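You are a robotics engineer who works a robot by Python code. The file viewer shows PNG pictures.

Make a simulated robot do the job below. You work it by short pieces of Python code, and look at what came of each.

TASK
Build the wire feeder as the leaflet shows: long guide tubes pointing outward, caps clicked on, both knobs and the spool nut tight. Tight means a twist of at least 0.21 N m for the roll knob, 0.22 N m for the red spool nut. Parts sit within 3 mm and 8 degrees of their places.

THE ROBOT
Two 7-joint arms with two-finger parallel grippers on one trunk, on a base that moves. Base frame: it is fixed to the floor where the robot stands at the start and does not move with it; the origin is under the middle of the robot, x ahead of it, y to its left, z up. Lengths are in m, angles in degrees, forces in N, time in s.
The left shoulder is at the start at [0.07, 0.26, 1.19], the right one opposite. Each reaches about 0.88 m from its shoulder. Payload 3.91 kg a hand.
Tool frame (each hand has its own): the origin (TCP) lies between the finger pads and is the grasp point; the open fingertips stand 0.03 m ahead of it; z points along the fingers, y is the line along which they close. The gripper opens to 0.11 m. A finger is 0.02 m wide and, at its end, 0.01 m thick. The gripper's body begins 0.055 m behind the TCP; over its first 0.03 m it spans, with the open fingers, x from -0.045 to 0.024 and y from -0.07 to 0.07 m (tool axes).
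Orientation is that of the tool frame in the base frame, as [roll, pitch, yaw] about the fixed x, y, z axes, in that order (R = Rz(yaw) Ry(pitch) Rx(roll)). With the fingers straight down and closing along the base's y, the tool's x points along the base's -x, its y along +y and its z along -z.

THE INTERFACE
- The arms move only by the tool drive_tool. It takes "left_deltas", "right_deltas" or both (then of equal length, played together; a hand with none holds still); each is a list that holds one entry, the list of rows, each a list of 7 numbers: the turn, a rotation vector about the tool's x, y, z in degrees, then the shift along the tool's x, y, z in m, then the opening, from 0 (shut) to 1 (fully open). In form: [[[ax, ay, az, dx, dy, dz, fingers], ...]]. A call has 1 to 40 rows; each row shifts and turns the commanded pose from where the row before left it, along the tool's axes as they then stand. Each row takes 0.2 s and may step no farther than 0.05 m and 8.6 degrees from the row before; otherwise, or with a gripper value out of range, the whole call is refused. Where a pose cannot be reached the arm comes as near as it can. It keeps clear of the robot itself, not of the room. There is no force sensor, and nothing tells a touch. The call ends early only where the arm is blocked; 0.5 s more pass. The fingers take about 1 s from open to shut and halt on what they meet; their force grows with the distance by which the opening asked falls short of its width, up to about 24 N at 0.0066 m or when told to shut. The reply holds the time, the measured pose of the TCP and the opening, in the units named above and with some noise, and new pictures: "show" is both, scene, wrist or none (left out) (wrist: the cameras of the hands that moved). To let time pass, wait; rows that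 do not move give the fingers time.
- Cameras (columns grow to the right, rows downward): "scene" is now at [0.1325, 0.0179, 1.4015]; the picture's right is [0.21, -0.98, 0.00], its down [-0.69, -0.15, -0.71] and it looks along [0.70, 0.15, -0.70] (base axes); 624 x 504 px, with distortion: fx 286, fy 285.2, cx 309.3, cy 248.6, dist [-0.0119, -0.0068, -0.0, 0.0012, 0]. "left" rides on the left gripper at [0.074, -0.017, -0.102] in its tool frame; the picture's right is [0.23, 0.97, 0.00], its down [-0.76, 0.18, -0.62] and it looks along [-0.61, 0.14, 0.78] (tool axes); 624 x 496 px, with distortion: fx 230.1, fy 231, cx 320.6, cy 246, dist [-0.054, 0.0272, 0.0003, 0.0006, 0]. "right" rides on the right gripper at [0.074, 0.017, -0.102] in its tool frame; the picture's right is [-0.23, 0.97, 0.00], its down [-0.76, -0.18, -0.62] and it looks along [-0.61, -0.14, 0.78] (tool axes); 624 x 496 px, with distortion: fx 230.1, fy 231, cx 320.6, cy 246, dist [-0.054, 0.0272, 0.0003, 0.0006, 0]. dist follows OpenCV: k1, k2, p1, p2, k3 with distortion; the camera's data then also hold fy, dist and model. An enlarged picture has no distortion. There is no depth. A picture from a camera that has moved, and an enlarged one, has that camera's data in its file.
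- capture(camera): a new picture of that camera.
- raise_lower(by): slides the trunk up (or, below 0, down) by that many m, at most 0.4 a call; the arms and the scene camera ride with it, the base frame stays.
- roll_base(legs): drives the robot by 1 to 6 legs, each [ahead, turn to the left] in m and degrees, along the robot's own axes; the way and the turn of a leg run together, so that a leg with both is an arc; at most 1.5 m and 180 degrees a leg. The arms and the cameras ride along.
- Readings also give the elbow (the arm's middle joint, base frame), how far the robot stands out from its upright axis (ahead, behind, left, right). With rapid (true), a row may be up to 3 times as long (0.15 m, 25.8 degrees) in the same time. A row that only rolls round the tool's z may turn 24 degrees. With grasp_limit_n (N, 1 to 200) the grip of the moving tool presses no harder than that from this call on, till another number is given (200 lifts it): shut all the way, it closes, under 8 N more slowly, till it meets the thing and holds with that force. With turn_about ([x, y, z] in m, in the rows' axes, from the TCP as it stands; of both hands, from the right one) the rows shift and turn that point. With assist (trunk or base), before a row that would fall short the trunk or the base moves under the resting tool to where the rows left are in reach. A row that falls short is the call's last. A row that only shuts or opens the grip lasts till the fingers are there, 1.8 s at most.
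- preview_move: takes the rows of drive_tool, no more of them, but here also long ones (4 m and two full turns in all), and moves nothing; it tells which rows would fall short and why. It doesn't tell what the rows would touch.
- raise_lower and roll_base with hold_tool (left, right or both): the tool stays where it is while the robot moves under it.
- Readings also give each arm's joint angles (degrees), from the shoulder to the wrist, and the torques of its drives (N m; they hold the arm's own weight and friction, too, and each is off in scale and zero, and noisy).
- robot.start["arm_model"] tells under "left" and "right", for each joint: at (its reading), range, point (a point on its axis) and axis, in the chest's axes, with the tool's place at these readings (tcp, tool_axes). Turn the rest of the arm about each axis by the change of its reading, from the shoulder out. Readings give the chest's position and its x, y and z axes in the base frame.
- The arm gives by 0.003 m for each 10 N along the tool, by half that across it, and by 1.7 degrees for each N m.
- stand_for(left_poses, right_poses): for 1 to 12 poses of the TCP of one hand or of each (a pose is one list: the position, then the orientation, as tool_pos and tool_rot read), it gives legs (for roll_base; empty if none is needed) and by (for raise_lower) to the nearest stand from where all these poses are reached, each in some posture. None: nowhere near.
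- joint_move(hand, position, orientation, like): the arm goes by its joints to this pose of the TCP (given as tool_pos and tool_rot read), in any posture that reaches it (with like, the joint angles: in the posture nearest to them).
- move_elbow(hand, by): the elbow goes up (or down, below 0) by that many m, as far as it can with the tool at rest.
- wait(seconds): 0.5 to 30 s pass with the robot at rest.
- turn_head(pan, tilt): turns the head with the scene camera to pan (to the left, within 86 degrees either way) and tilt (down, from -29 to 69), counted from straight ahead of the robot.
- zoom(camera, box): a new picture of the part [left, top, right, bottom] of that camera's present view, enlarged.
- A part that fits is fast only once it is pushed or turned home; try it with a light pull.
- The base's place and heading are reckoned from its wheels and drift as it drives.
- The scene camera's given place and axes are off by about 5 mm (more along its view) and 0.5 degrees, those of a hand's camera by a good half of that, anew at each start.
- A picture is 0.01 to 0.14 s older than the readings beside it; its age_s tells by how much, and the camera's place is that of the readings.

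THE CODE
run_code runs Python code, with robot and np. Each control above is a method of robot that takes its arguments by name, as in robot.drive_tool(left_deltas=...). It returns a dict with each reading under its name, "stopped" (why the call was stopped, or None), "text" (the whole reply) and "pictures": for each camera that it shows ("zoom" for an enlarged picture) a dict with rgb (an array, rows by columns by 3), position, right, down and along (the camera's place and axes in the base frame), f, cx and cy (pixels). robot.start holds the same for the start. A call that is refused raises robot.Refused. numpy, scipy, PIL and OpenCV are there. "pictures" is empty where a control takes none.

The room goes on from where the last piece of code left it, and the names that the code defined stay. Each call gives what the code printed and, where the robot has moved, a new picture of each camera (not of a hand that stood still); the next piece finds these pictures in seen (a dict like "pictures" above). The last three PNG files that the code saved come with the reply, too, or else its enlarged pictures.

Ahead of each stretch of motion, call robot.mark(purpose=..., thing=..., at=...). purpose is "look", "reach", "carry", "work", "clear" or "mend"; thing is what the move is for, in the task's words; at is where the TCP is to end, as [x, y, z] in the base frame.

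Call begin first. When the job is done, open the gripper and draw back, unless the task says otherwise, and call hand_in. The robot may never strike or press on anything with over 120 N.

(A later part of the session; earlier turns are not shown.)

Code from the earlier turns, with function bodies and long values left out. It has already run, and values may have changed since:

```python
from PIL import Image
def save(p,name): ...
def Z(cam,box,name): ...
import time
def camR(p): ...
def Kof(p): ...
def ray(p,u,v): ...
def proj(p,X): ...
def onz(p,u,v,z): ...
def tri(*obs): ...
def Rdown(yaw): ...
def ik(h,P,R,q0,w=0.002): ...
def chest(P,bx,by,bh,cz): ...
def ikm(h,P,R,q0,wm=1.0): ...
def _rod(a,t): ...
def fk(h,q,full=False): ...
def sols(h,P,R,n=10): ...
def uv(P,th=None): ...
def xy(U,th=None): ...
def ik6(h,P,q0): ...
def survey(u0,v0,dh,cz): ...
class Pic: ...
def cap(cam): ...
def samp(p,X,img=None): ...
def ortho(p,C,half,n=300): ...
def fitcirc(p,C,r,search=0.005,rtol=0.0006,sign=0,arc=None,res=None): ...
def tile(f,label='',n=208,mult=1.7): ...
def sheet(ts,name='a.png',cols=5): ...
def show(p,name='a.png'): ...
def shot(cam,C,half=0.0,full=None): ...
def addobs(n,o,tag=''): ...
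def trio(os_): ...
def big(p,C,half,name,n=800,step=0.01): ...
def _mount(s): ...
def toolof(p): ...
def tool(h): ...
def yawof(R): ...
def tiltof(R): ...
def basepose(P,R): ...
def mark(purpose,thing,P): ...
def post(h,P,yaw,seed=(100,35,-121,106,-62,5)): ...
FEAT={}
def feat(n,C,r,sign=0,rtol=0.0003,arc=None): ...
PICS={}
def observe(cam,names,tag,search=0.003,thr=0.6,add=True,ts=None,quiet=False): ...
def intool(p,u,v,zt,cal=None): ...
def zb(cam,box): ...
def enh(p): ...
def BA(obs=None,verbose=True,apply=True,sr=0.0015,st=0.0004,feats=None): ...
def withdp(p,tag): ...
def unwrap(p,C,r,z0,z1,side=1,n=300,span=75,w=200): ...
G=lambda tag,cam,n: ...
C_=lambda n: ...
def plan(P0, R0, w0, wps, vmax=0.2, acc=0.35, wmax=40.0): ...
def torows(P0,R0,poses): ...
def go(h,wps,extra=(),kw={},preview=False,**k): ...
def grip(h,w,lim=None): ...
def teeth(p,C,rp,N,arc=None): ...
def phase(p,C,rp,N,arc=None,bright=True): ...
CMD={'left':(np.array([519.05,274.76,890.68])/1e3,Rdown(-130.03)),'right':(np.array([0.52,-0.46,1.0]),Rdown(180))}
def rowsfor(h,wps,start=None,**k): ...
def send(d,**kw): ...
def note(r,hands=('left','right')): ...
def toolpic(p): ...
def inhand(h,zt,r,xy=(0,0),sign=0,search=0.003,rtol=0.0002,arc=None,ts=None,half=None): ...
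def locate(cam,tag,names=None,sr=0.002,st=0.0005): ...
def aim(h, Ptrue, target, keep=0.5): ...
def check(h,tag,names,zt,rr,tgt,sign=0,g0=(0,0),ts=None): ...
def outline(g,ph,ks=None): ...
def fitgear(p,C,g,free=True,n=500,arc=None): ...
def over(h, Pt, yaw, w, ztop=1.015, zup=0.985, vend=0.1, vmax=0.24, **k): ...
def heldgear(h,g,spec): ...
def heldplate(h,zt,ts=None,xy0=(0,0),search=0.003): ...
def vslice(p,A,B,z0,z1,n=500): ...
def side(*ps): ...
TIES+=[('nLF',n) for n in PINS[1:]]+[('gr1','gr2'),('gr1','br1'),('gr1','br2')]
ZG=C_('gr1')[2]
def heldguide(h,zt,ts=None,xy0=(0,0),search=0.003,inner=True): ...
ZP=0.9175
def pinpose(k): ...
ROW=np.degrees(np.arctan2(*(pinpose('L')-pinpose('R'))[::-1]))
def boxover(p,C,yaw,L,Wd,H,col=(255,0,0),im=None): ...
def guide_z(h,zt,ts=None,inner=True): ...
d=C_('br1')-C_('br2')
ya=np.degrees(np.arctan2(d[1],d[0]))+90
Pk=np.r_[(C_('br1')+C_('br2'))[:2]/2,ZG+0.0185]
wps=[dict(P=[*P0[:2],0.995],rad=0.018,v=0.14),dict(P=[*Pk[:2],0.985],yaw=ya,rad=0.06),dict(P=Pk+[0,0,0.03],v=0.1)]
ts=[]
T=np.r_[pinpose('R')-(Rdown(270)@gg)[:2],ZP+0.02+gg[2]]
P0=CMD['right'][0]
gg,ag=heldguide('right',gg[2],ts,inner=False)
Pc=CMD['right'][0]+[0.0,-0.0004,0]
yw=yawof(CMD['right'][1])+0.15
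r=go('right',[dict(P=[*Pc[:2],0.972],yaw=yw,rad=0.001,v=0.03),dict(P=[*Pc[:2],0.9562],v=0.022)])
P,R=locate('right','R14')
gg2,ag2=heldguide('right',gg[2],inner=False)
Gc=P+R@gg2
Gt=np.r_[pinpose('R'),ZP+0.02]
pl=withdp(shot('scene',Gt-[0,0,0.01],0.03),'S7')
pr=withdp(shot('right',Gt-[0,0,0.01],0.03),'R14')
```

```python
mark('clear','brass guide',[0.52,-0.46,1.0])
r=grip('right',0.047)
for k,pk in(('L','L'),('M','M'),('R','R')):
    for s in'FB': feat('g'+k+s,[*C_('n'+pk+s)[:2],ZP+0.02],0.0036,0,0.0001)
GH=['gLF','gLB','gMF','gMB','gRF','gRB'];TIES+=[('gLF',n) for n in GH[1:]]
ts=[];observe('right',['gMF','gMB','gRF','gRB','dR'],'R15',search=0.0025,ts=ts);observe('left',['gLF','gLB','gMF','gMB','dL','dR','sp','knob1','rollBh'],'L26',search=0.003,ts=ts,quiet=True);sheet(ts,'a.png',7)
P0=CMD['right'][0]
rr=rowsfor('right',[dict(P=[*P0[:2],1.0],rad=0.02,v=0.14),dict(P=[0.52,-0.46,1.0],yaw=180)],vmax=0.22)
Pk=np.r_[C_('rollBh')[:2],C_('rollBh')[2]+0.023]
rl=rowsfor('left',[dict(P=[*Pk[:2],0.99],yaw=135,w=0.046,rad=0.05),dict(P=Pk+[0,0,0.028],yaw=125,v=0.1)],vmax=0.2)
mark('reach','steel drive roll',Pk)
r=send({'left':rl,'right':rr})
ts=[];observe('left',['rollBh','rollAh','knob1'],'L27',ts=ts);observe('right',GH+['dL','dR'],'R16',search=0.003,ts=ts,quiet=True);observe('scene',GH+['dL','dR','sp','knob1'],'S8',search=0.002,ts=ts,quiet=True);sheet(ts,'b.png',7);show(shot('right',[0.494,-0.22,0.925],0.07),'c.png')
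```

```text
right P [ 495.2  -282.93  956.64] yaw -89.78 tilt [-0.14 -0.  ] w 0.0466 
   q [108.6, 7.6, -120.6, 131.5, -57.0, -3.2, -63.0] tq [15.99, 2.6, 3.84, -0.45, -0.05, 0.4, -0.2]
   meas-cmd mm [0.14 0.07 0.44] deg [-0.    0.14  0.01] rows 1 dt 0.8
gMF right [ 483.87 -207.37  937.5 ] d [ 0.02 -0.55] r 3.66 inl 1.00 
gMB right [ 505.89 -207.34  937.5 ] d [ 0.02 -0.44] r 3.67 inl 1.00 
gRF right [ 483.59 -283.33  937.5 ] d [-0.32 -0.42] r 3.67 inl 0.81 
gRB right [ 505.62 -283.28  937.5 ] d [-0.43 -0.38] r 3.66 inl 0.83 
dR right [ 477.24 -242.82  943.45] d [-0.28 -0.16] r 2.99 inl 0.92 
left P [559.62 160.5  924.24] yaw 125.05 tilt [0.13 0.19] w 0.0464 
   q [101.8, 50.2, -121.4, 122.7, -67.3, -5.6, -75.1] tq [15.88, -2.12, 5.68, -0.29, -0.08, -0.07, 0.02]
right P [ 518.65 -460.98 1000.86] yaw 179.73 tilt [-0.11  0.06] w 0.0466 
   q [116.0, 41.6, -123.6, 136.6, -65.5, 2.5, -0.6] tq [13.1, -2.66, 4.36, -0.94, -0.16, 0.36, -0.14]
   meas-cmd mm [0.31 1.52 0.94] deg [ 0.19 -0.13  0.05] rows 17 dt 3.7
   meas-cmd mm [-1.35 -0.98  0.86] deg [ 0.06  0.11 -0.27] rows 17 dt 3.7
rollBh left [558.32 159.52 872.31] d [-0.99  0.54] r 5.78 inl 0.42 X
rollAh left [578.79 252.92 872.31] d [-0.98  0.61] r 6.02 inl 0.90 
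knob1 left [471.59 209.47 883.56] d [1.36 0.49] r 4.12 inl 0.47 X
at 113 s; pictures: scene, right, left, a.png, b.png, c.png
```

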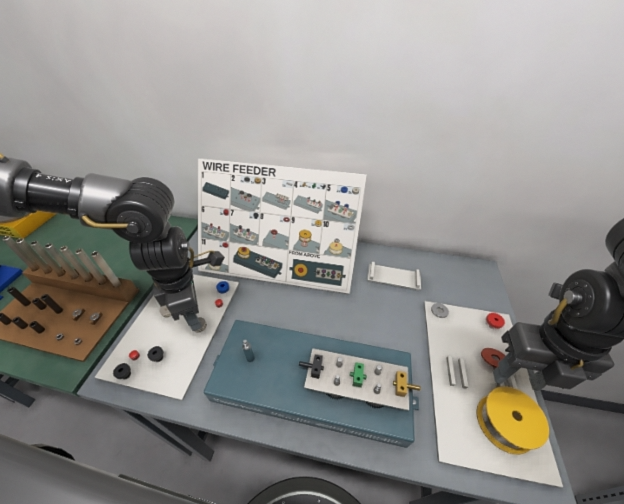

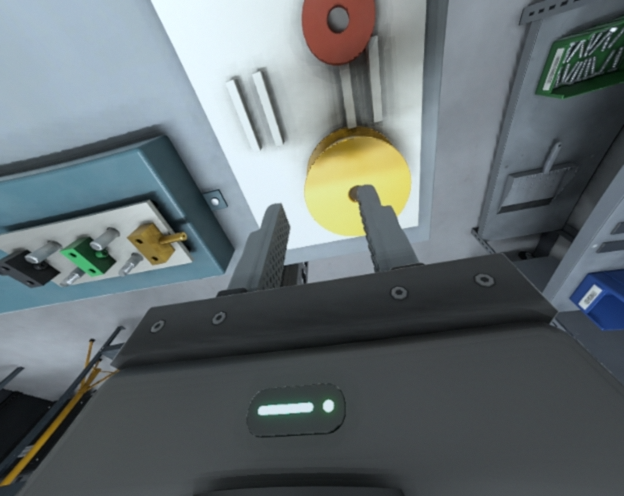

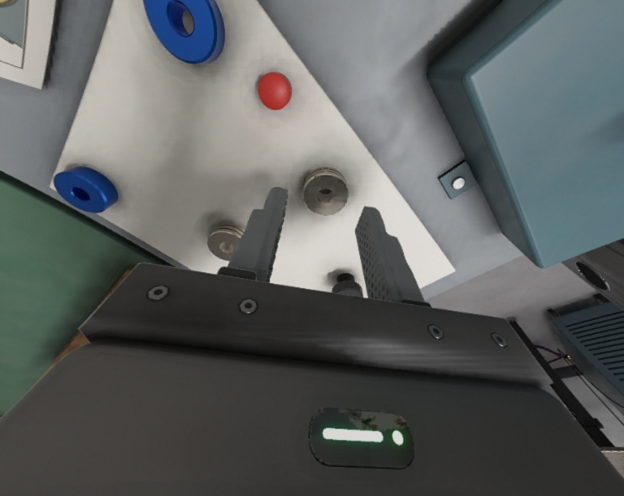

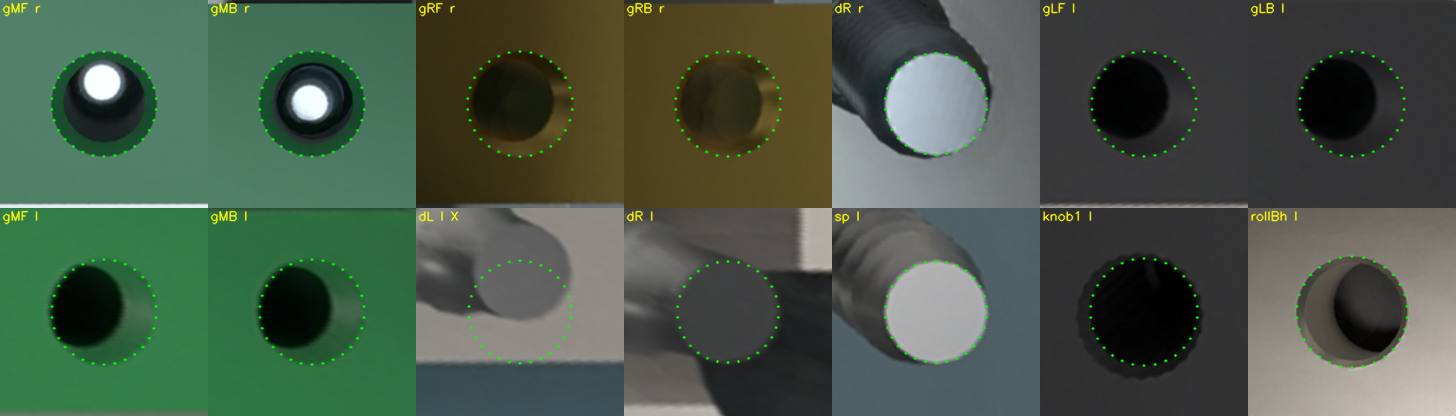

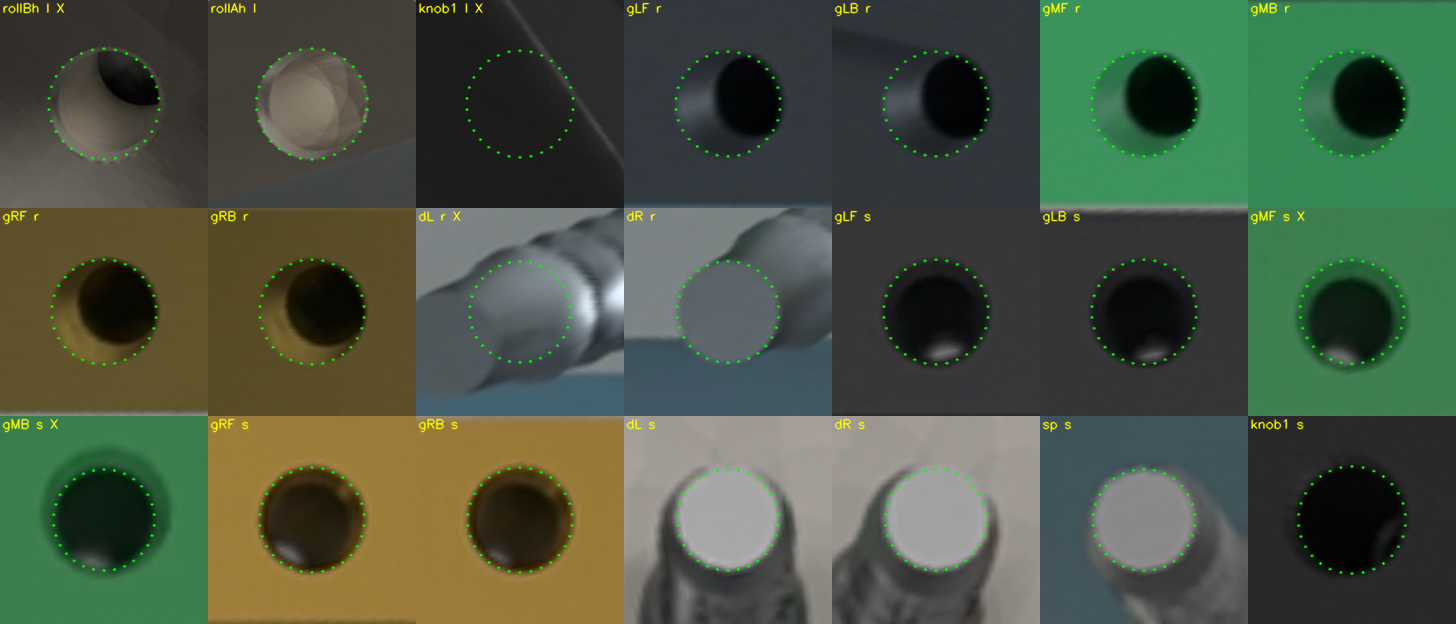

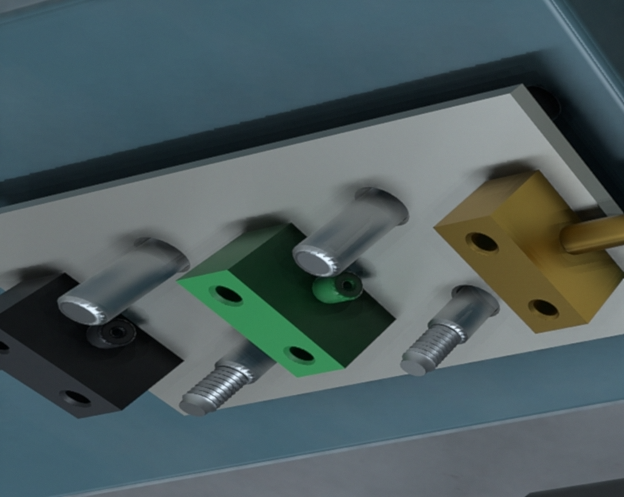

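```python
t_=time.time();e=BA(verbose=False);print(time.time()-t_)
for n in GH+['dL','dR','iL','iR','rollBh','rollAh','blueA','blueB','knob1','knob2']: print(n,np.round(C_(n)*1e3,2))
def heldroll(h,zt,ts=None,search=0.003):
    a,oa=inhand(h,zt,0.00595,rtol=0.0001,search=search,ts=ts);b,ob=inhand(h,zt,0.0158,rtol=0.0002,search=search,ts=ts,arc=list(range(-40,41,3))+list(range(140,221,3)))
    return a if oa['inl']>0.6 or ob['inl']<0.6 else b
ZR=C_('rollBh')[2]
P,R=tool('left');g=heldroll('left',P[2]-ZR);Pc=CMD['left'][0]+0.7*(R@np.r_[g[:2],0])
r=go('left',[dict(P=[*Pc[:2],ZR+0.023],v=0.05)])
ts=[];P,R=tool('left');g=heldroll('left',P[2]-ZR);assert np.abs(g[:2]).max()<0.003
r=grip('left',0,15);assert 0.029<r['left_width']<0.035
observe('left',['blueA','blueB','rollAh'],'L28',quiet=True);P,R=locate('left','L28');g=heldroll('left',P[2]-ZR,ts)
T=np.r_[C_('dL')[:2]-(Rdown(125)@g)[:2],ZP+0.014+g[2]]
mark('carry','steel drive roll',T)
r=over('left',T+[0,0,0.034],125,0,ztop=1.026,vmax=0.22)
def hover(h,tag,names,g,tgt,held,ts):
    observe(h,names,tag,search=0.003,quiet=True,ts=ts);P,R=locate(h,tag);g=held(h,g[2],ts);Gc=P+R@g;d=np.array(tgt)[:2]-Gc[:2]
    print('part top',np.round(Gc*1e3,2),'target-part',np.round(d*1e3,2),'true-cmd',np.round((P-CMD[h][0])*1e3,2),'tilt',np.round(tiltof(R),2));return P,R,g,d
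P,R,g,d=hover('left','L29',['dR','iR','gMF','gMB','gRF','gRB','gLB'],g,C_('dL'),heldroll,ts);sheet(ts,'a.png',6)
```

```text
32.506269693374634
gLF [ 483.86 -130.53  937.34]
gLB [ 505.86 -130.51  937.36]
gMF [ 483.88 -207.18  937.32]
gMB [ 505.92 -207.16  937.35]
gRF [ 483.57 -283.27  937.33]
gRB [ 505.63 -283.18  937.34]
dL [ 477.17 -170.59  943.35]
dR [ 477.27 -242.64  943.4 ]
iL [ 510.88 -170.57  940.37]
iR [ 511.16 -242.55  940.34]
rollBh [559.19 158.92 872.35]
rollAh [579.67 252.24 872.34]
blueA [679.53 290.41 872.33]
blueB [673.97 149.86 872.31]
knob1 [470.15 208.94 883.53]
knob2 [422.38 254.75 883.54]
in hand [ 0.14  2.17 51.89] r 5.80 inl 0.42
in hand [ 0.37  2.12 51.89] r 15.79 inl 0.96
left P [559.13 157.81 894.05] yaw 125.01 tilt [0.2  0.27] w 0.0464 
   q [98.4, 49.0, -123.3, 120.8, -64.0, -8.7, -76.3] tq [16.88, -0.68, 5.75, -0.08, -0.21, 0.02, -0.01]
   meas-cmd mm [ 0.88 -0.1  -1.31] deg [ 0.27 -0.2   0.01] rows 4 dt 1.3
in hand [-0.13 -0.52 21.69] r 5.81 inl 0.47
in hand [ 0.1  -0.58 21.69] r 15.70 inl 0.98
left P [559.31 157.96 893.99] yaw 125.03 tilt [0.14 0.26] w 0.0317 
   q [98.4, 49.1, -123.2, 120.7, -64.0, -8.7, -76.4] tq [16.39, -1.71, 5.5, 0.11, -0.08, -0.13, 0.06]
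   meas-cmd mm [ 1.06  0.05 -1.36] deg [ 0.26 -0.14  0.03] rows 1 dt 1.2
locate left L28 deg [0.04 0.02 0.05] mm [-0.24  0.18  0.13] {'blueA': 0.01}
in hand [-0.08  0.26 21.82] r 5.99 inl 0.96
in hand [-0.05  0.27 21.82] r 15.71 inl 0.93
left P [ 477.71 -168.55  988.25] yaw 125.01 tilt [0.07 0.02] w 0.0316 
   q [107.2, -3.6, -106.7, 124.8, -65.8, 4.3, -17.7] tq [17.53, 2.04, 5.74, -1.11, -0.17, -0.09, 0.05]
   meas-cmd mm [0.28 1.95 0.93] deg [ 0.02 -0.07  0.01] rows 16 dt 3.7
locate left L29 deg [ 0.03  0.05 -0.01] mm [-0.29  0.39  0.42] {'dR': 0.03, 'iR': 0.1, 'gMF': 0.03, 'gMB': 0.06, 'gRF': 0.05, 'gLB': 0.01}
in hand [-0.06  0.27 21.82] r 5.98 inl 0.71
in hand [-0.09  0.26 21.82] r 15.76 inl 0.78
part top [ 477.11 -168.19  966.92] target-part [ 0.07 -2.4 ] true-cmd [-0.08  2.4   1.42] tilt [0.02 0.05]
at 119 s; pictures: scene, left, a.png
```

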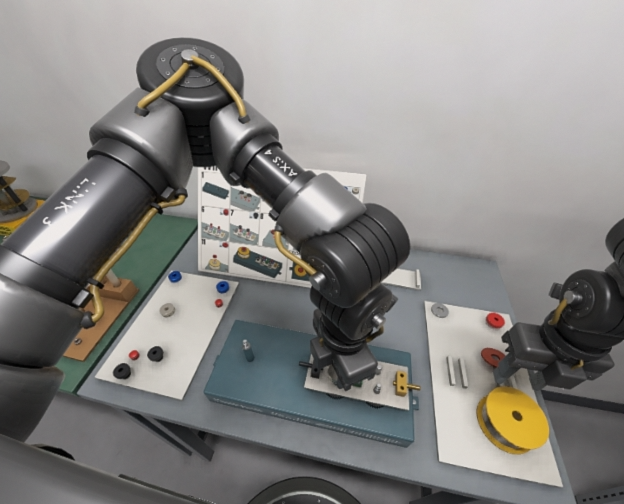

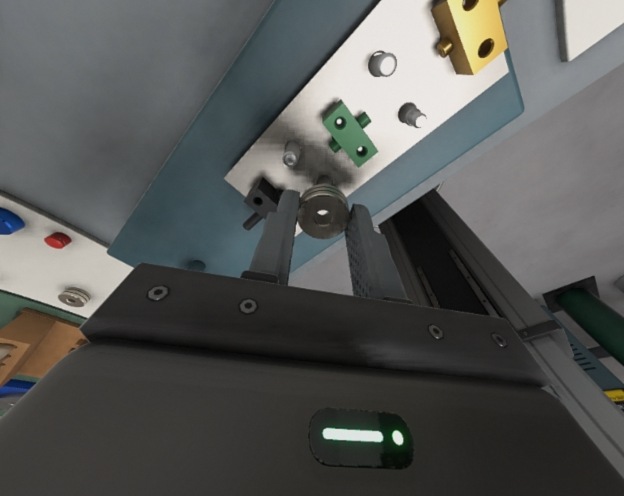

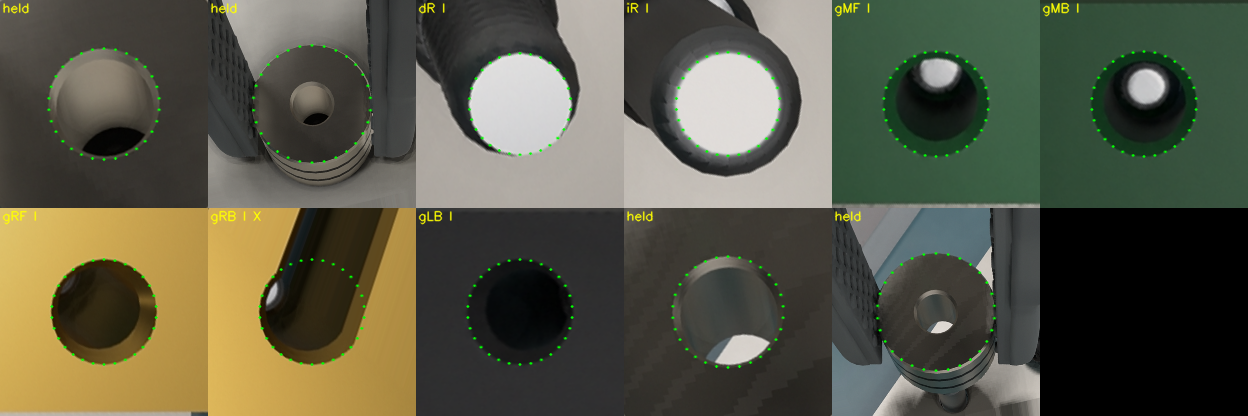

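```python
Pc=CMD['left'][0]+[0,-0.0017,0]
r=go('left',[dict(P=[*Pc[:2],0.983],rad=0.001,v=0.03),dict(P=[*Pc[:2],0.9775],v=0.025)])
ts=[];P,R,g,d=hover('left','L30',['dR','iR','gMF','gMB','gLB'],g,C_('dL'),heldroll,ts)
assert np.linalg.norm(d)<0.0016
Pc=CMD['left'][0]+np.r_[0.8*d,0]
r=go('left',[dict(P=[*Pc[:2],0.973],rad=0.001,v=0.025),dict(P=[*Pc[:2],T[2]],v=0.03)])
P,R,g2,d=hover('left','L31',['dR','iR','gMF','gMB','gLB'],g,C_('dL'),heldroll,ts);sheet(ts,'a.png',7)
side(shot('left',[*T[:2],0.93],0.04),shot('right',[*T[:2],0.93],0.04)).save('b.png')
```

```text
left P [ 479.39 -170.63  979.03] yaw 125.01 tilt [ 0.16 -0.12] w 0.0316 
   q [106.0, -4.2, -107.6, 123.9, -65.8, 3.1, -18.2] tq [16.76, 1.78, 5.45, -1.48, -0.12, -0.11, -0.03]
   meas-cmd mm [1.96 1.57 1.53] deg [-0.12 -0.16  0.01] rows 3 dt 1.0
locate left L30 deg [ 0.04  0.12 -0.03] mm [-1.    0.41 -0.03] {'dR': 0.04, 'iR': 0.12, 'gMF': 0.03, 'gMB': 0.02, 'gLB': 0.01}
in hand [-0.23  0.31 21.82] r 5.84 inl 0.49
in hand [-0.1   0.26 21.82] r 15.77 inl 0.89
part top [ 477.98 -170.21  957.34] target-part [-0.8  -0.38] true-cmd [0.79 2.09 1.66] tilt [ 0.04 -0.08]
left P [ 478.39 -170.49  954.52] yaw 124.92 tilt [ 0.08 -0.  ] w 0.0316 
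   q [102.8, -4.9, -110.0, 122.6, -65.5, -0.3, -19.2] tq [17.51, 1.97, 5.82, -0.95, -0.15, -0.07, 0.01]
   meas-cmd mm [1.6  2.02 1.2 ] deg [-0.   -0.08 -0.08] rows 5 dt 1.4
locate left L31 deg [0.   0.03 0.05] mm [-0.48  0.11 -0.32] {'dR': 0.07, 'iR': 0.1, 'gMF': 0.03, 'gMB': 0.05, 'gLB': 0.04}
in hand [-0.19  0.1  21.82] r 5.82 inl 0.39
in hand [-0.09  0.26 21.82] r 15.86 inl 0.72
part top [ 477.57 -170.49  932.41] target-part [-0.4  -0.09] true-cmd [1.03 2.08 0.91] tilt [0.05 0.  ]
at 121 s; pictures: scene, left, a.png, b.png
```

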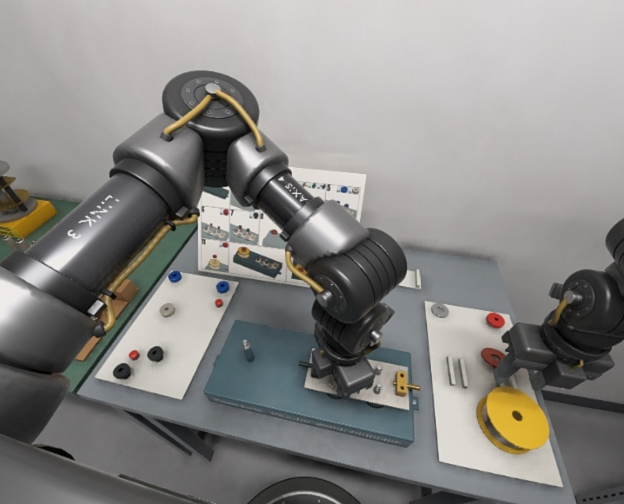

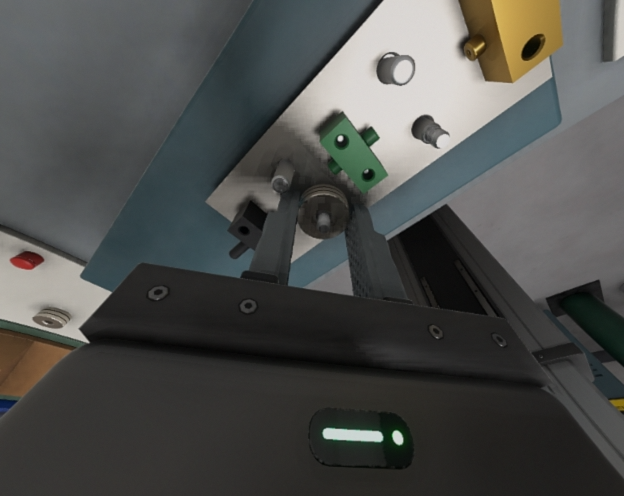

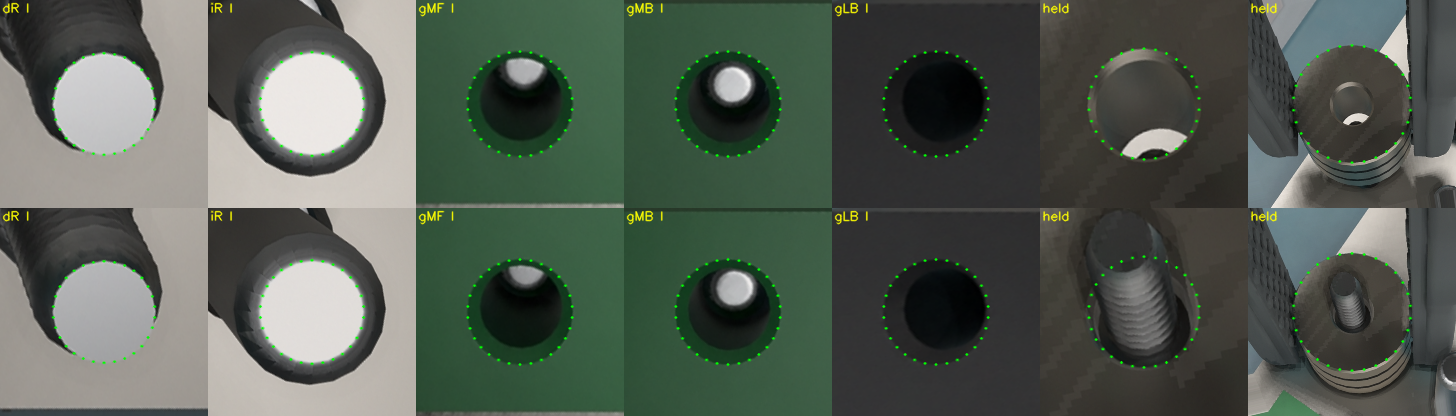

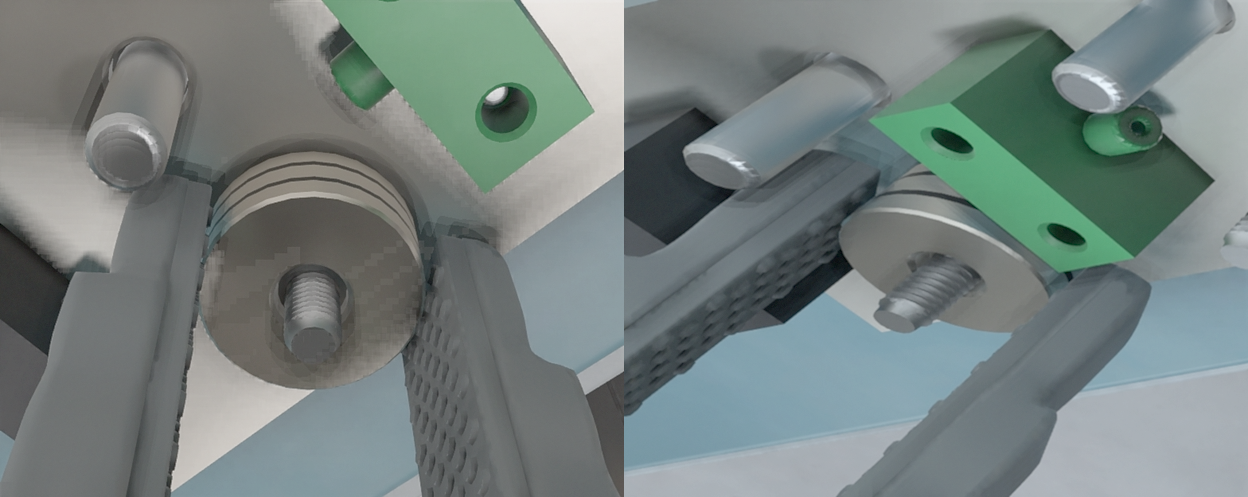

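```python
def sync(h,P,k=0.7): CMD[h]=(CMD[h][0]+k*(P-CMD[h][0]),CMD[h][1])
sync('left',P)
mark('clear','steel drive roll',CMD['left'][0]+[0,0,0.04])
r=grip('left',0.038)
Pk=np.r_[C_('rollAh')[:2],ZR+0.023]
mark('reach','second steel drive roll',Pk)
r=over('left',Pk+[0,0,0.025],95,0.046)
ts=[];o=observe('left',['rollAh','blueA','blueB','knob1'],'L32',ts=ts);P,R=tool('left');g=heldroll('left',P[2]-ZR,ts,search=0.004);sheet(ts,'a.png',6)
show(shot('right',[0.494,-0.19,0.925],0.05),'b.png')
```

```text
left P [ 478.56 -170.78  954.34] yaw 124.92 tilt [0.06 0.01] w 0.0376 
   q [102.8, -5.0, -110.0, 122.5, -65.5, -0.3, -19.2] tq [17.61, 1.72, 5.63, -0.73, -0.12, -0.05, 0.02]
   meas-cmd mm [1.05 0.27 0.38] deg [ 0.01 -0.06 -0.08] rows 1 dt 0.7
left P [579.68 252.89 918.15] yaw 95.06 tilt [ 0.18 -0.14] w 0.0457 
   q [105.0, 60.2, -125.4, 111.8, -66.4, -1.3, -125.3] tq [14.66, -3.57, 6.3, -0.86, -0.05, -0.06, 0.06]
   meas-cmd mm [ 0.01  0.66 -2.2 ] deg [-0.14 -0.18  0.06] rows 18 dt 4.1
rollAh left [579.68 251.47 872.34] d [ 0.01 -0.77] r 5.73 inl 0.50 X
blueA left [678.75 289.22 872.33] d [-0.78 -1.19] r 5.89 inl 0.83 
knob1 left [471.26 208.51 883.53] d [ 1.12 -0.43] r 4.25 inl 0.97 
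in hand [ 1.49  0.11 45.8 ] r 5.93 inl 0.93
in hand [ 1.84  0.05 45.8 ] r 15.91 inl 0.83
at 126 s; pictures: scene, left, a.png, b.png
```

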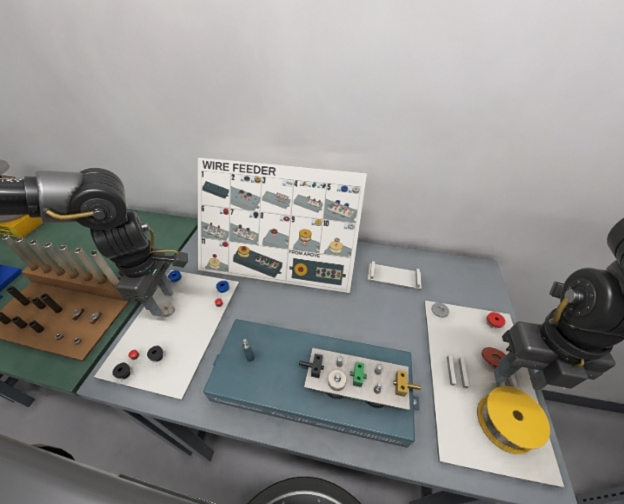

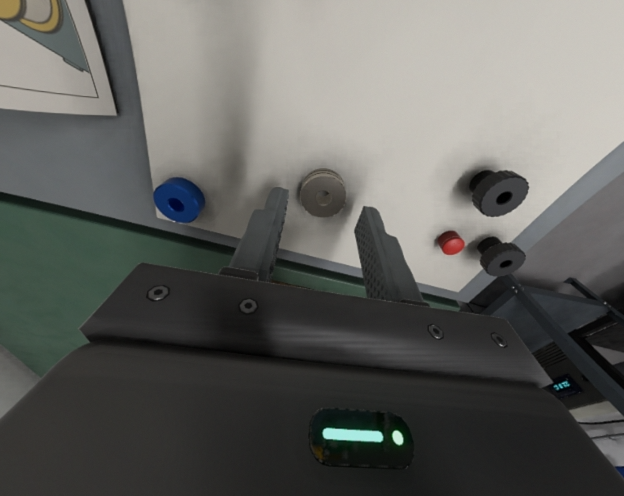

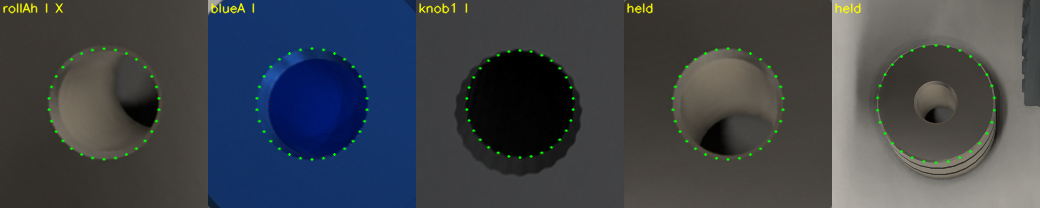

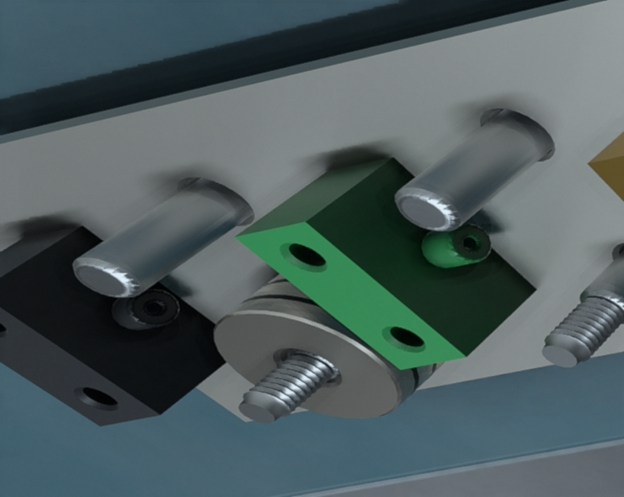

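```python
observe('left',['knob2'],'L32',quiet=True);P,R=locate('left','L32');sync('left',P)
r=go('left',[dict(P=Pk+[0,0,0.012],v=0.05,rad=0.004),dict(P=Pk,v=0.04)])
ts=[];P,R=tool('left');g=heldroll('left',P[2]-ZR);assert np.abs(g[:2]).max()<0.003
r=grip('left',0,15);assert 0.029<r['left_width']<0.035
observe('left',['blueA','knob1','knob2'],'L33',quiet=True);P,R=locate('left','L33');g=heldroll('left',P[2]-ZR,ts);sync('left',P)
PICS['L33','left','capA']=shot('left',[0.460,0.258,0.871],0.015)
T=np.r_[C_('dR')[:2]-(Rdown(55)@g)[:2],ZP+0.014+g[2]]
mark('carry','second steel drive roll',T)
r=over('left',T+[0,0,0.032],55,0,ztop=1.026,vmax=0.22)
P,R,g,d=hover('left','L34',['dL','iR','gMF','gMB','gRF','gRB','gLB'],g,C_('dR'),heldroll,ts);sheet(ts,'a.png',6)
```

```text
locate left L32 deg [0.09 0.03 0.01] mm [ 0.2  -0.    1.12] {'blueA': 0.04, 'knob1': 0.01, 'knob2': 0.03}
left P [580.73 252.93 895.08] yaw 95.14 tilt [ 0.15 -0.13] w 0.0457 
   q [98.9, 59.9, -123.0, 109.4, -64.5, -4.0, -127.0] tq [15.77, -1.41, 5.91, -0.05, -0.11, -0.01, 0.03]
   meas-cmd mm [ 1.06  0.69 -0.27] deg [-0.13 -0.15  0.14] rows 4 dt 1.3
in hand [ 0.51  0.43 22.73] r 6.01 inl 1.00
in hand [ 0.53  0.44 22.73] r 15.78 inl 0.80
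left P [579.93 251.99 895.55] yaw 95.03 tilt [ 0.28 -0.1 ] w 0.0319 
   q [99.0, 60.0, -123.0, 109.6, -64.6, -4.1, -127.0] tq [14.61, -1.89, 5.77, -0.56, -0.15, 0.13, 0.0]
   meas-cmd mm [ 0.26 -0.25  0.2 ] deg [-0.1  -0.28  0.03] rows 1 dt 1.3
locate left L33 deg [0.08 0.04 0.02] mm [-0.2   0.71 -0.29] {'blueA': 0.03, 'knob1': 0.04, 'knob2': 0.03}
in hand [ 0.87  0.24 23.02] r 5.99 inl 1.00
in hand [ 0.9   0.26 23.02] r 15.74 inl 0.78
left P [ 477.84 -243.63  987.54] yaw 54.98 tilt [0.02 0.11] w 0.0319 
   q [108.1, -14.0, -106.5, 112.0, -64.3, 8.8, -89.1] tq [16.11, 4.22, 5.7, -1.63, -0.08, -0.08, 0.06]
   meas-cmd mm [-0.12 -1.56  1.02] deg [ 0.11 -0.02 -0.02] rows 20 dt 4.7
locate left L34 deg [ 0.08  0.02 -0.02] mm [-0.16  0.52 -0.01] {'gMF': 0.04, 'gMB': 0.02, 'gRF': 0.03, 'gRB': 0.03}
in hand [ 0.88  0.26 23.02] r 5.98 inl 0.79
in hand [ 0.8   0.16 23.02] r 15.82 inl 0.67
part top [ 476.97 -243.48  964.6 ] target-part [0.3  0.83] true-cmd [-0.29 -0.91  1.1 ] tilt [0.   0.19]
at 133 s; pictures: scene, left, a.png
```

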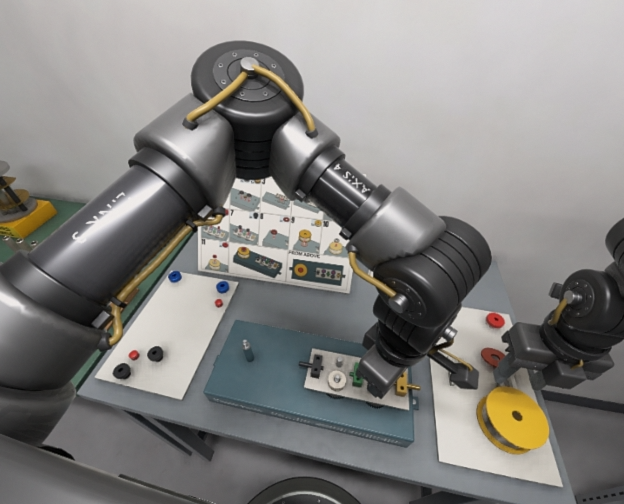

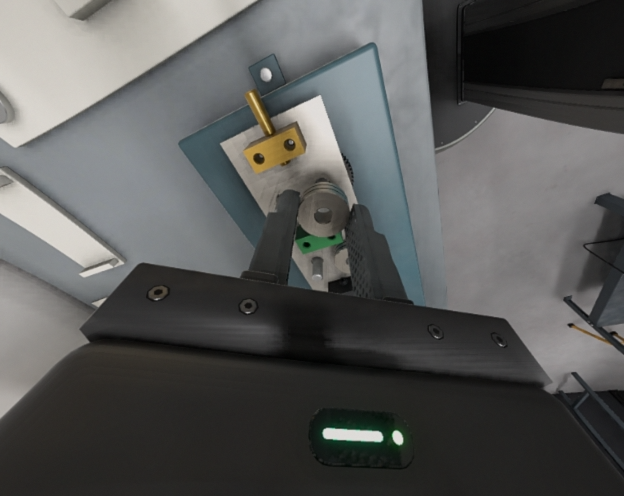

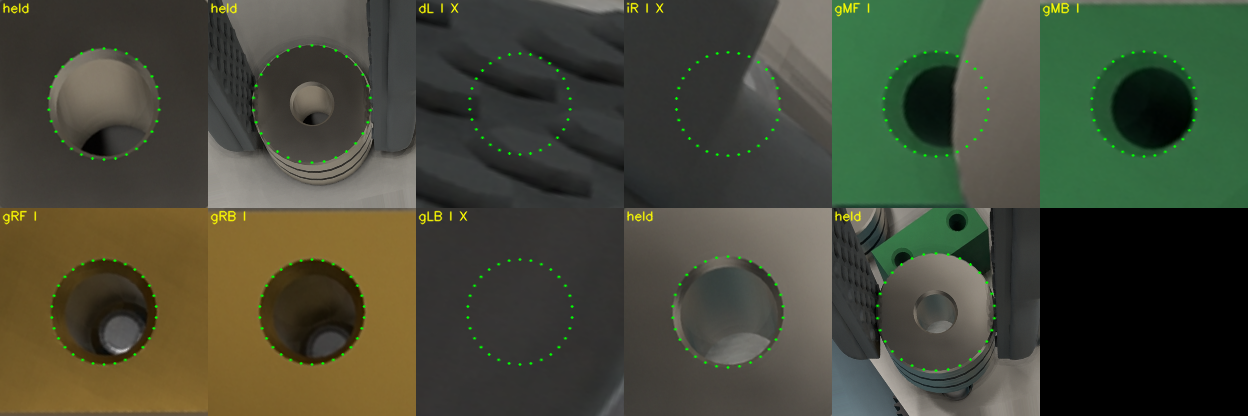

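```python
Pc=CMD['left'][0]+[0,0.0007,0]
r=go('left',[dict(P=[*Pc[:2],0.982],rad=0.001,v=0.03),dict(P=[*Pc[:2],T[2]-0.0008],v=0.028)])
ts=[];P,R,g2,d=hover('left','L35',['gMF','gMB','gRF','gRB'],g,C_('dR'),heldroll,ts)
side(shot('left',[*T[:2],0.93],0.04),shot('right',[*T[:2],0.93],0.04)).save('b.png')
```

```text
left P [ 478.18 -242.62  953.91] yaw 55.08 tilt [0.04 0.08] w 0.0319 
   q [104.2, -15.0, -109.9, 110.5, -63.4, 5.0, -90.2] tq [16.33, 2.66, 6.04, -1.22, -0.09, -0.01, 0.04]
   meas-cmd mm [ 0.21 -1.25  0.19] deg [ 0.08 -0.04  0.08] rows 7 dt 1.9
locate left L35 deg [ 0.1  -0.   -0.07] mm [-0.23  0.04  0.55] {'gMF': 0.04, 'gMB': 0.05, 'gRF': 0.06, 'gRB': 0.02}
in hand [ 0.72  0.09 23.02] r 5.77 inl 0.39
in hand [ 0.82  0.32 23.02] r 15.76 inl 0.70
part top [ 477.33 -242.86  931.56] target-part [-0.06  0.21] true-cmd [ 0.08 -1.07  0.86] tilt [0.04 0.18]
at 135 s; pictures: scene, left, b.png
```

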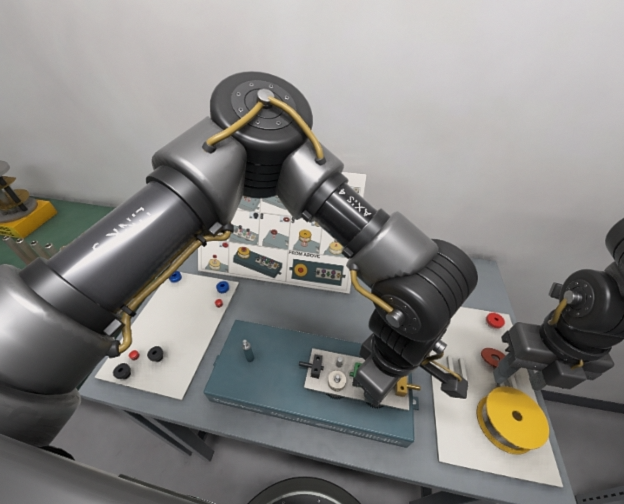

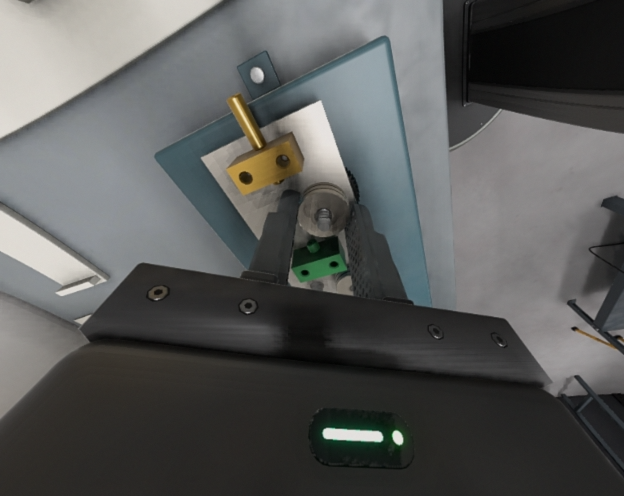

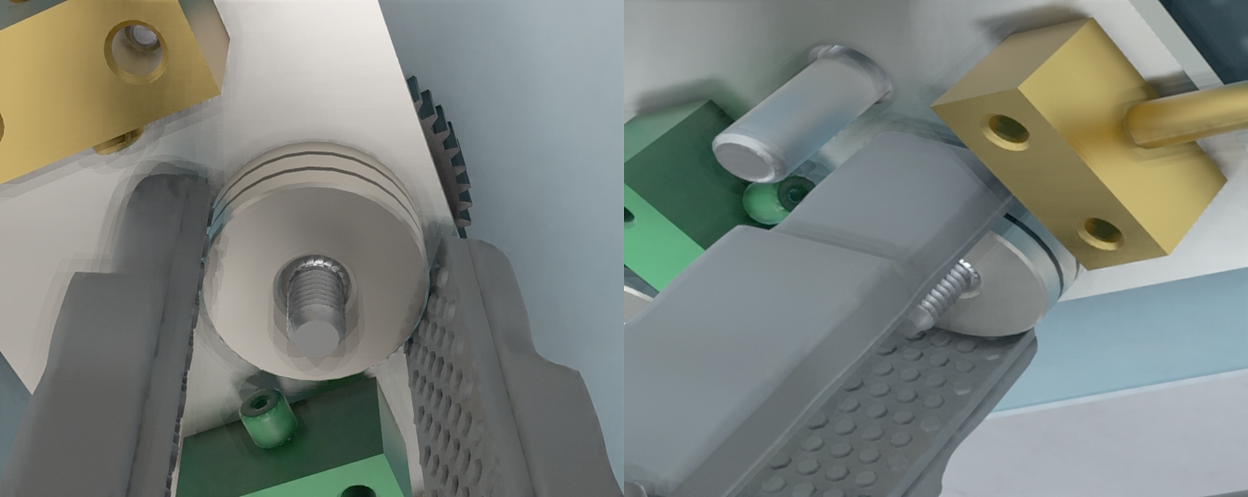

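```python
sync('left',P)
mark('clear','second steel drive roll',CMD['left'][0]+[0,0,0.04])
r=grip('left',0.038)
Pk=np.r_[C_('blueB')[:2],ZR+0.0245]
mark('reach','blue pressure roll',Pk)
r=over('left',Pk+[0,0,0.025],100,0.046)
FEAT['blueA']['r']=FEAT['blueB']['r']=0.00595
ts=[];o=observe('left',['blueB','blueA','knob1'],'L36',ts=ts);P,R=locate('left','L36');g=heldroll('left',P[2]-ZR,ts,search=0.004);sheet(ts,'a.png',6)
PICS['L36','left','capB']=shot('left',[0.623,0.139,0.871],0.015)
show(shot('right',[0.494,-0.22,0.925],0.05),'b.png')
```

```text
left P [ 478.08 -242.78  953.72] yaw 55.08 tilt [0.03 0.09] w 0.0376 
   q [104.2, -15.1, -109.9, 110.4, -63.4, 5.0, -90.2] tq [16.38, 2.76, 5.94, -1.47, -0.11, 0.0, 0.03]
   meas-cmd mm [ 0.06 -0.67 -0.61] deg [ 0.09 -0.03  0.08] rows 1 dt 0.8
left P [674.34 150.   920.28] yaw 100.07 tilt [-0.14  0.01] w 0.046 
   q [102.3, 38.2, -125.4, 96.9, -61.6, 6.4, -112.2] tq [20.57, -1.96, 6.26, -1.88, -0.07, -0.05, 0.06]
   meas-cmd mm [ 0.37  0.15 -1.57] deg [0.01 0.14 0.07] rows 18 dt 4.0
blueB left [674.59 148.65 872.31] d [ 0.62 -1.2 ] r 5.81 inl 0.51 X
blueA left [682.26 292.47 872.33] d [2.73 2.06] r 6.13 inl 0.35 X
knob1 left [469.47 210.64 883.53] d [-0.67  1.71] r 4.53 inl 0.54 X
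locate left L36 deg [0. 0. 0.] mm [0. 0. 0.] {}
in hand [ 1.41 -0.14 47.93] r 5.80 inl 0.49
in hand [ 2.43 -0.41 47.93] r 15.55 inl 0.83
at 140 s; pictures: scene, left, a.png, b.png
```

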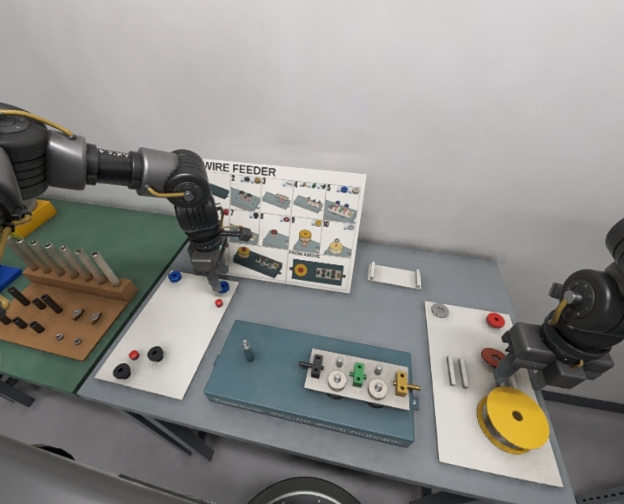

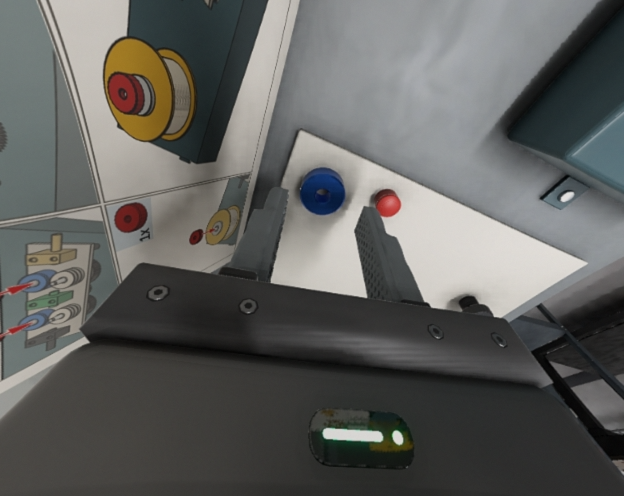

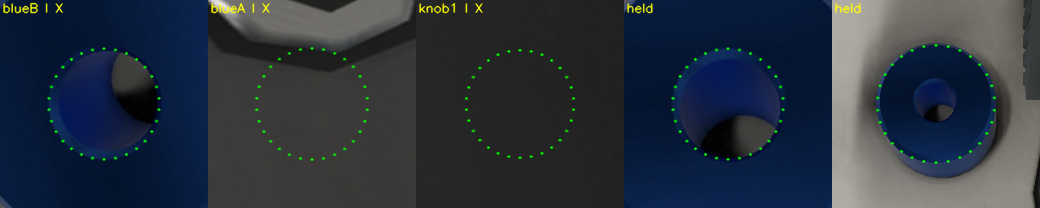

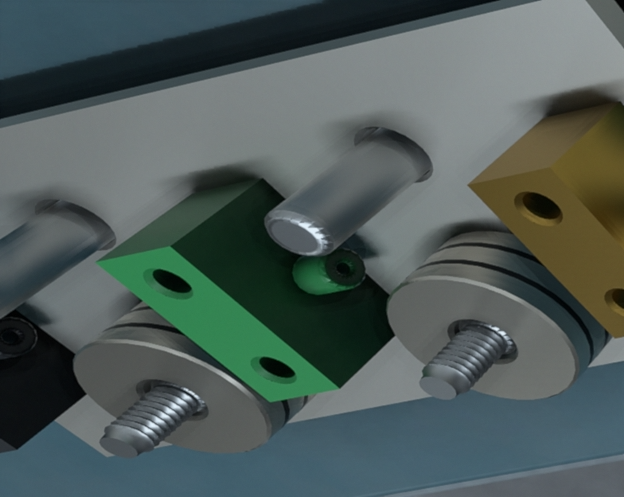

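```python
def heldblue(h,zt,ts=None,search=0.003):
    a,oa=inhand(h,zt,0.00595,rtol=0.0001,search=search,ts=ts)
    b,ob=inhand(h,zt+0.001,0.016,rtol=0.0002,search=search,ts=ts,arc=list(range(-45,46,3)))
    return a
Pc=CMD['left'][0]+0.7*(R@np.array([0.0014,-0.0001,0]))
r=go('left',[dict(P=[*Pc[:2],ZR+0.0245+0.0006],v=0.05)])
ts=[];P,R=tool('left');g=heldblue('left',P[2]-ZR);assert np.abs(g[:2]).max()<0.003
r=grip('left',0,15);assert 0.029<r['left_width']<0.035
P,R=tool('left');g=heldblue('left',P[2]-ZR,ts)
T=np.r_[C_('iL')[:2]-(Rdown(125)@g)[:2],0.9330+0.03]
mark('carry','blue pressure roll',T)
r=over('left',np.r_[T[:2],0.9405+0.008+0.014+g[2]],125,0,ztop=1.028,vmax=0.22)
P,R,g,d=hover('left','L37',['dR','iR','gMF','gMB','gRF','gRB','gLB'],g,C_('iL'),heldblue,ts)
observe('right',GH+['dR'],'R17',search=0.003,quiet=True);locate('right','R17')
def cross(h,tag,Gc,rr,ts=None,sign=0,rtol=0.0001):
    # second view of the held part's top circle; slide along the holder's sight line to fit
    o=fitcirc(withdp(shot('right' if h=='left' else 'left',Gc,rr*1.5),tag),Gc,rr,search=0.002,rtol=rtol,sign=sign)
    if ts is not None: ts.append(tile(o,'cross'))
    return o
Gc=P+R@g;o=cross('left','R17',Gc,0.00595,ts);X,e_=trio([o,dict(p=withdp(cap('left'),'L37'),C=Gc)]);print('cross',o['C']*1e3,o['inl'],'tri',X*1e3,e_,'target-part',(C_('iL')-X)[:2]*1e3,'zt',(R.T@(X-P))*1e3)
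sheet(ts,'a.png',6)
```

```text
left P [674.34 148.53 898.31] yaw 99.97 tilt [0.11 0.05] w 0.046 
   q [99.4, 37.5, -125.6, 95.2, -59.8, 4.8, -112.7] tq [20.19, -1.29, 5.78, -1.59, -0.06, -0.08, 0.0]
   meas-cmd mm [ 0.13 -0.38  0.85] deg [ 0.05 -0.11 -0.03] rows 4 dt 1.1
in hand [-2.06 -0.06 25.95] r 5.85 inl 0.44
in hand [-2.34  0.1  26.95] r 15.04 inl 1.00
left P [674.27 148.23 897.44] yaw 100.03 tilt [0.01 0.12] w 0.0313 
   q [99.4, 37.6, -125.6, 95.2, -59.8, 4.8, -112.8] tq [20.5, -1.28, 5.84, -0.99, -0.18, -0.01, 0.06]
   meas-cmd mm [ 0.06 -0.68 -0.01] deg [ 0.12 -0.01  0.03] rows 1 dt 1.0
in hand [-0.77  0.24 25.09] r 5.87 inl 0.47
in hand [-1.17  0.32 26.09] r 14.89 inl 1.00
left P [ 511.29 -172.73  987.05] yaw 125.07 tilt [-0.04  0.02] w 0.0313 
   q [105.6, -1.8, -106.6, 118.2, -67.7, 6.0, -25.5] tq [17.81, 2.33, 5.91, -1.73, -0.14, 0.04, -0.01]
   meas-cmd mm [-0.23 -1.67 -0.53] deg [0.02 0.04 0.07] rows 17 dt 3.9
locate left L37 deg [ 0.07  0.03 -0.02] mm [-0.2   0.58  0.28] {'dR': 0.03, 'iR': 0.24, 'gMF': 0.02, 'gMB': 0.05, 'gRF': 0.02, 'gRB': 0.02}
in hand [-0.72  0.22 25.09] r 5.88 inl 0.60
in hand [-0.48  0.08 26.09] r 15.94 inl 0.94
part top [ 510.43 -171.51  962.34] target-part [0.44 0.93] true-cmd [-0.46 -0.95 -0.16] tilt [-0.07  0.09]
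locate right R17 deg [0.09 0.07 0.01] mm [-0.32  0.34  0.49] {'gMF': 0.03, 'gRF': 0.05, 'gRB': 0.06, 'dR': 0.05}
cross [ 510.4148 -172.0848  962.3368] 0.7083333333333334 tri [ 510.2489 -171.3698  961.9993] [0.0258 0.0258] target-part [0.6275 0.7977] zt [-0.9325  0.2897 25.4241]
at 146 s; pictures: scene, left, a.png
```

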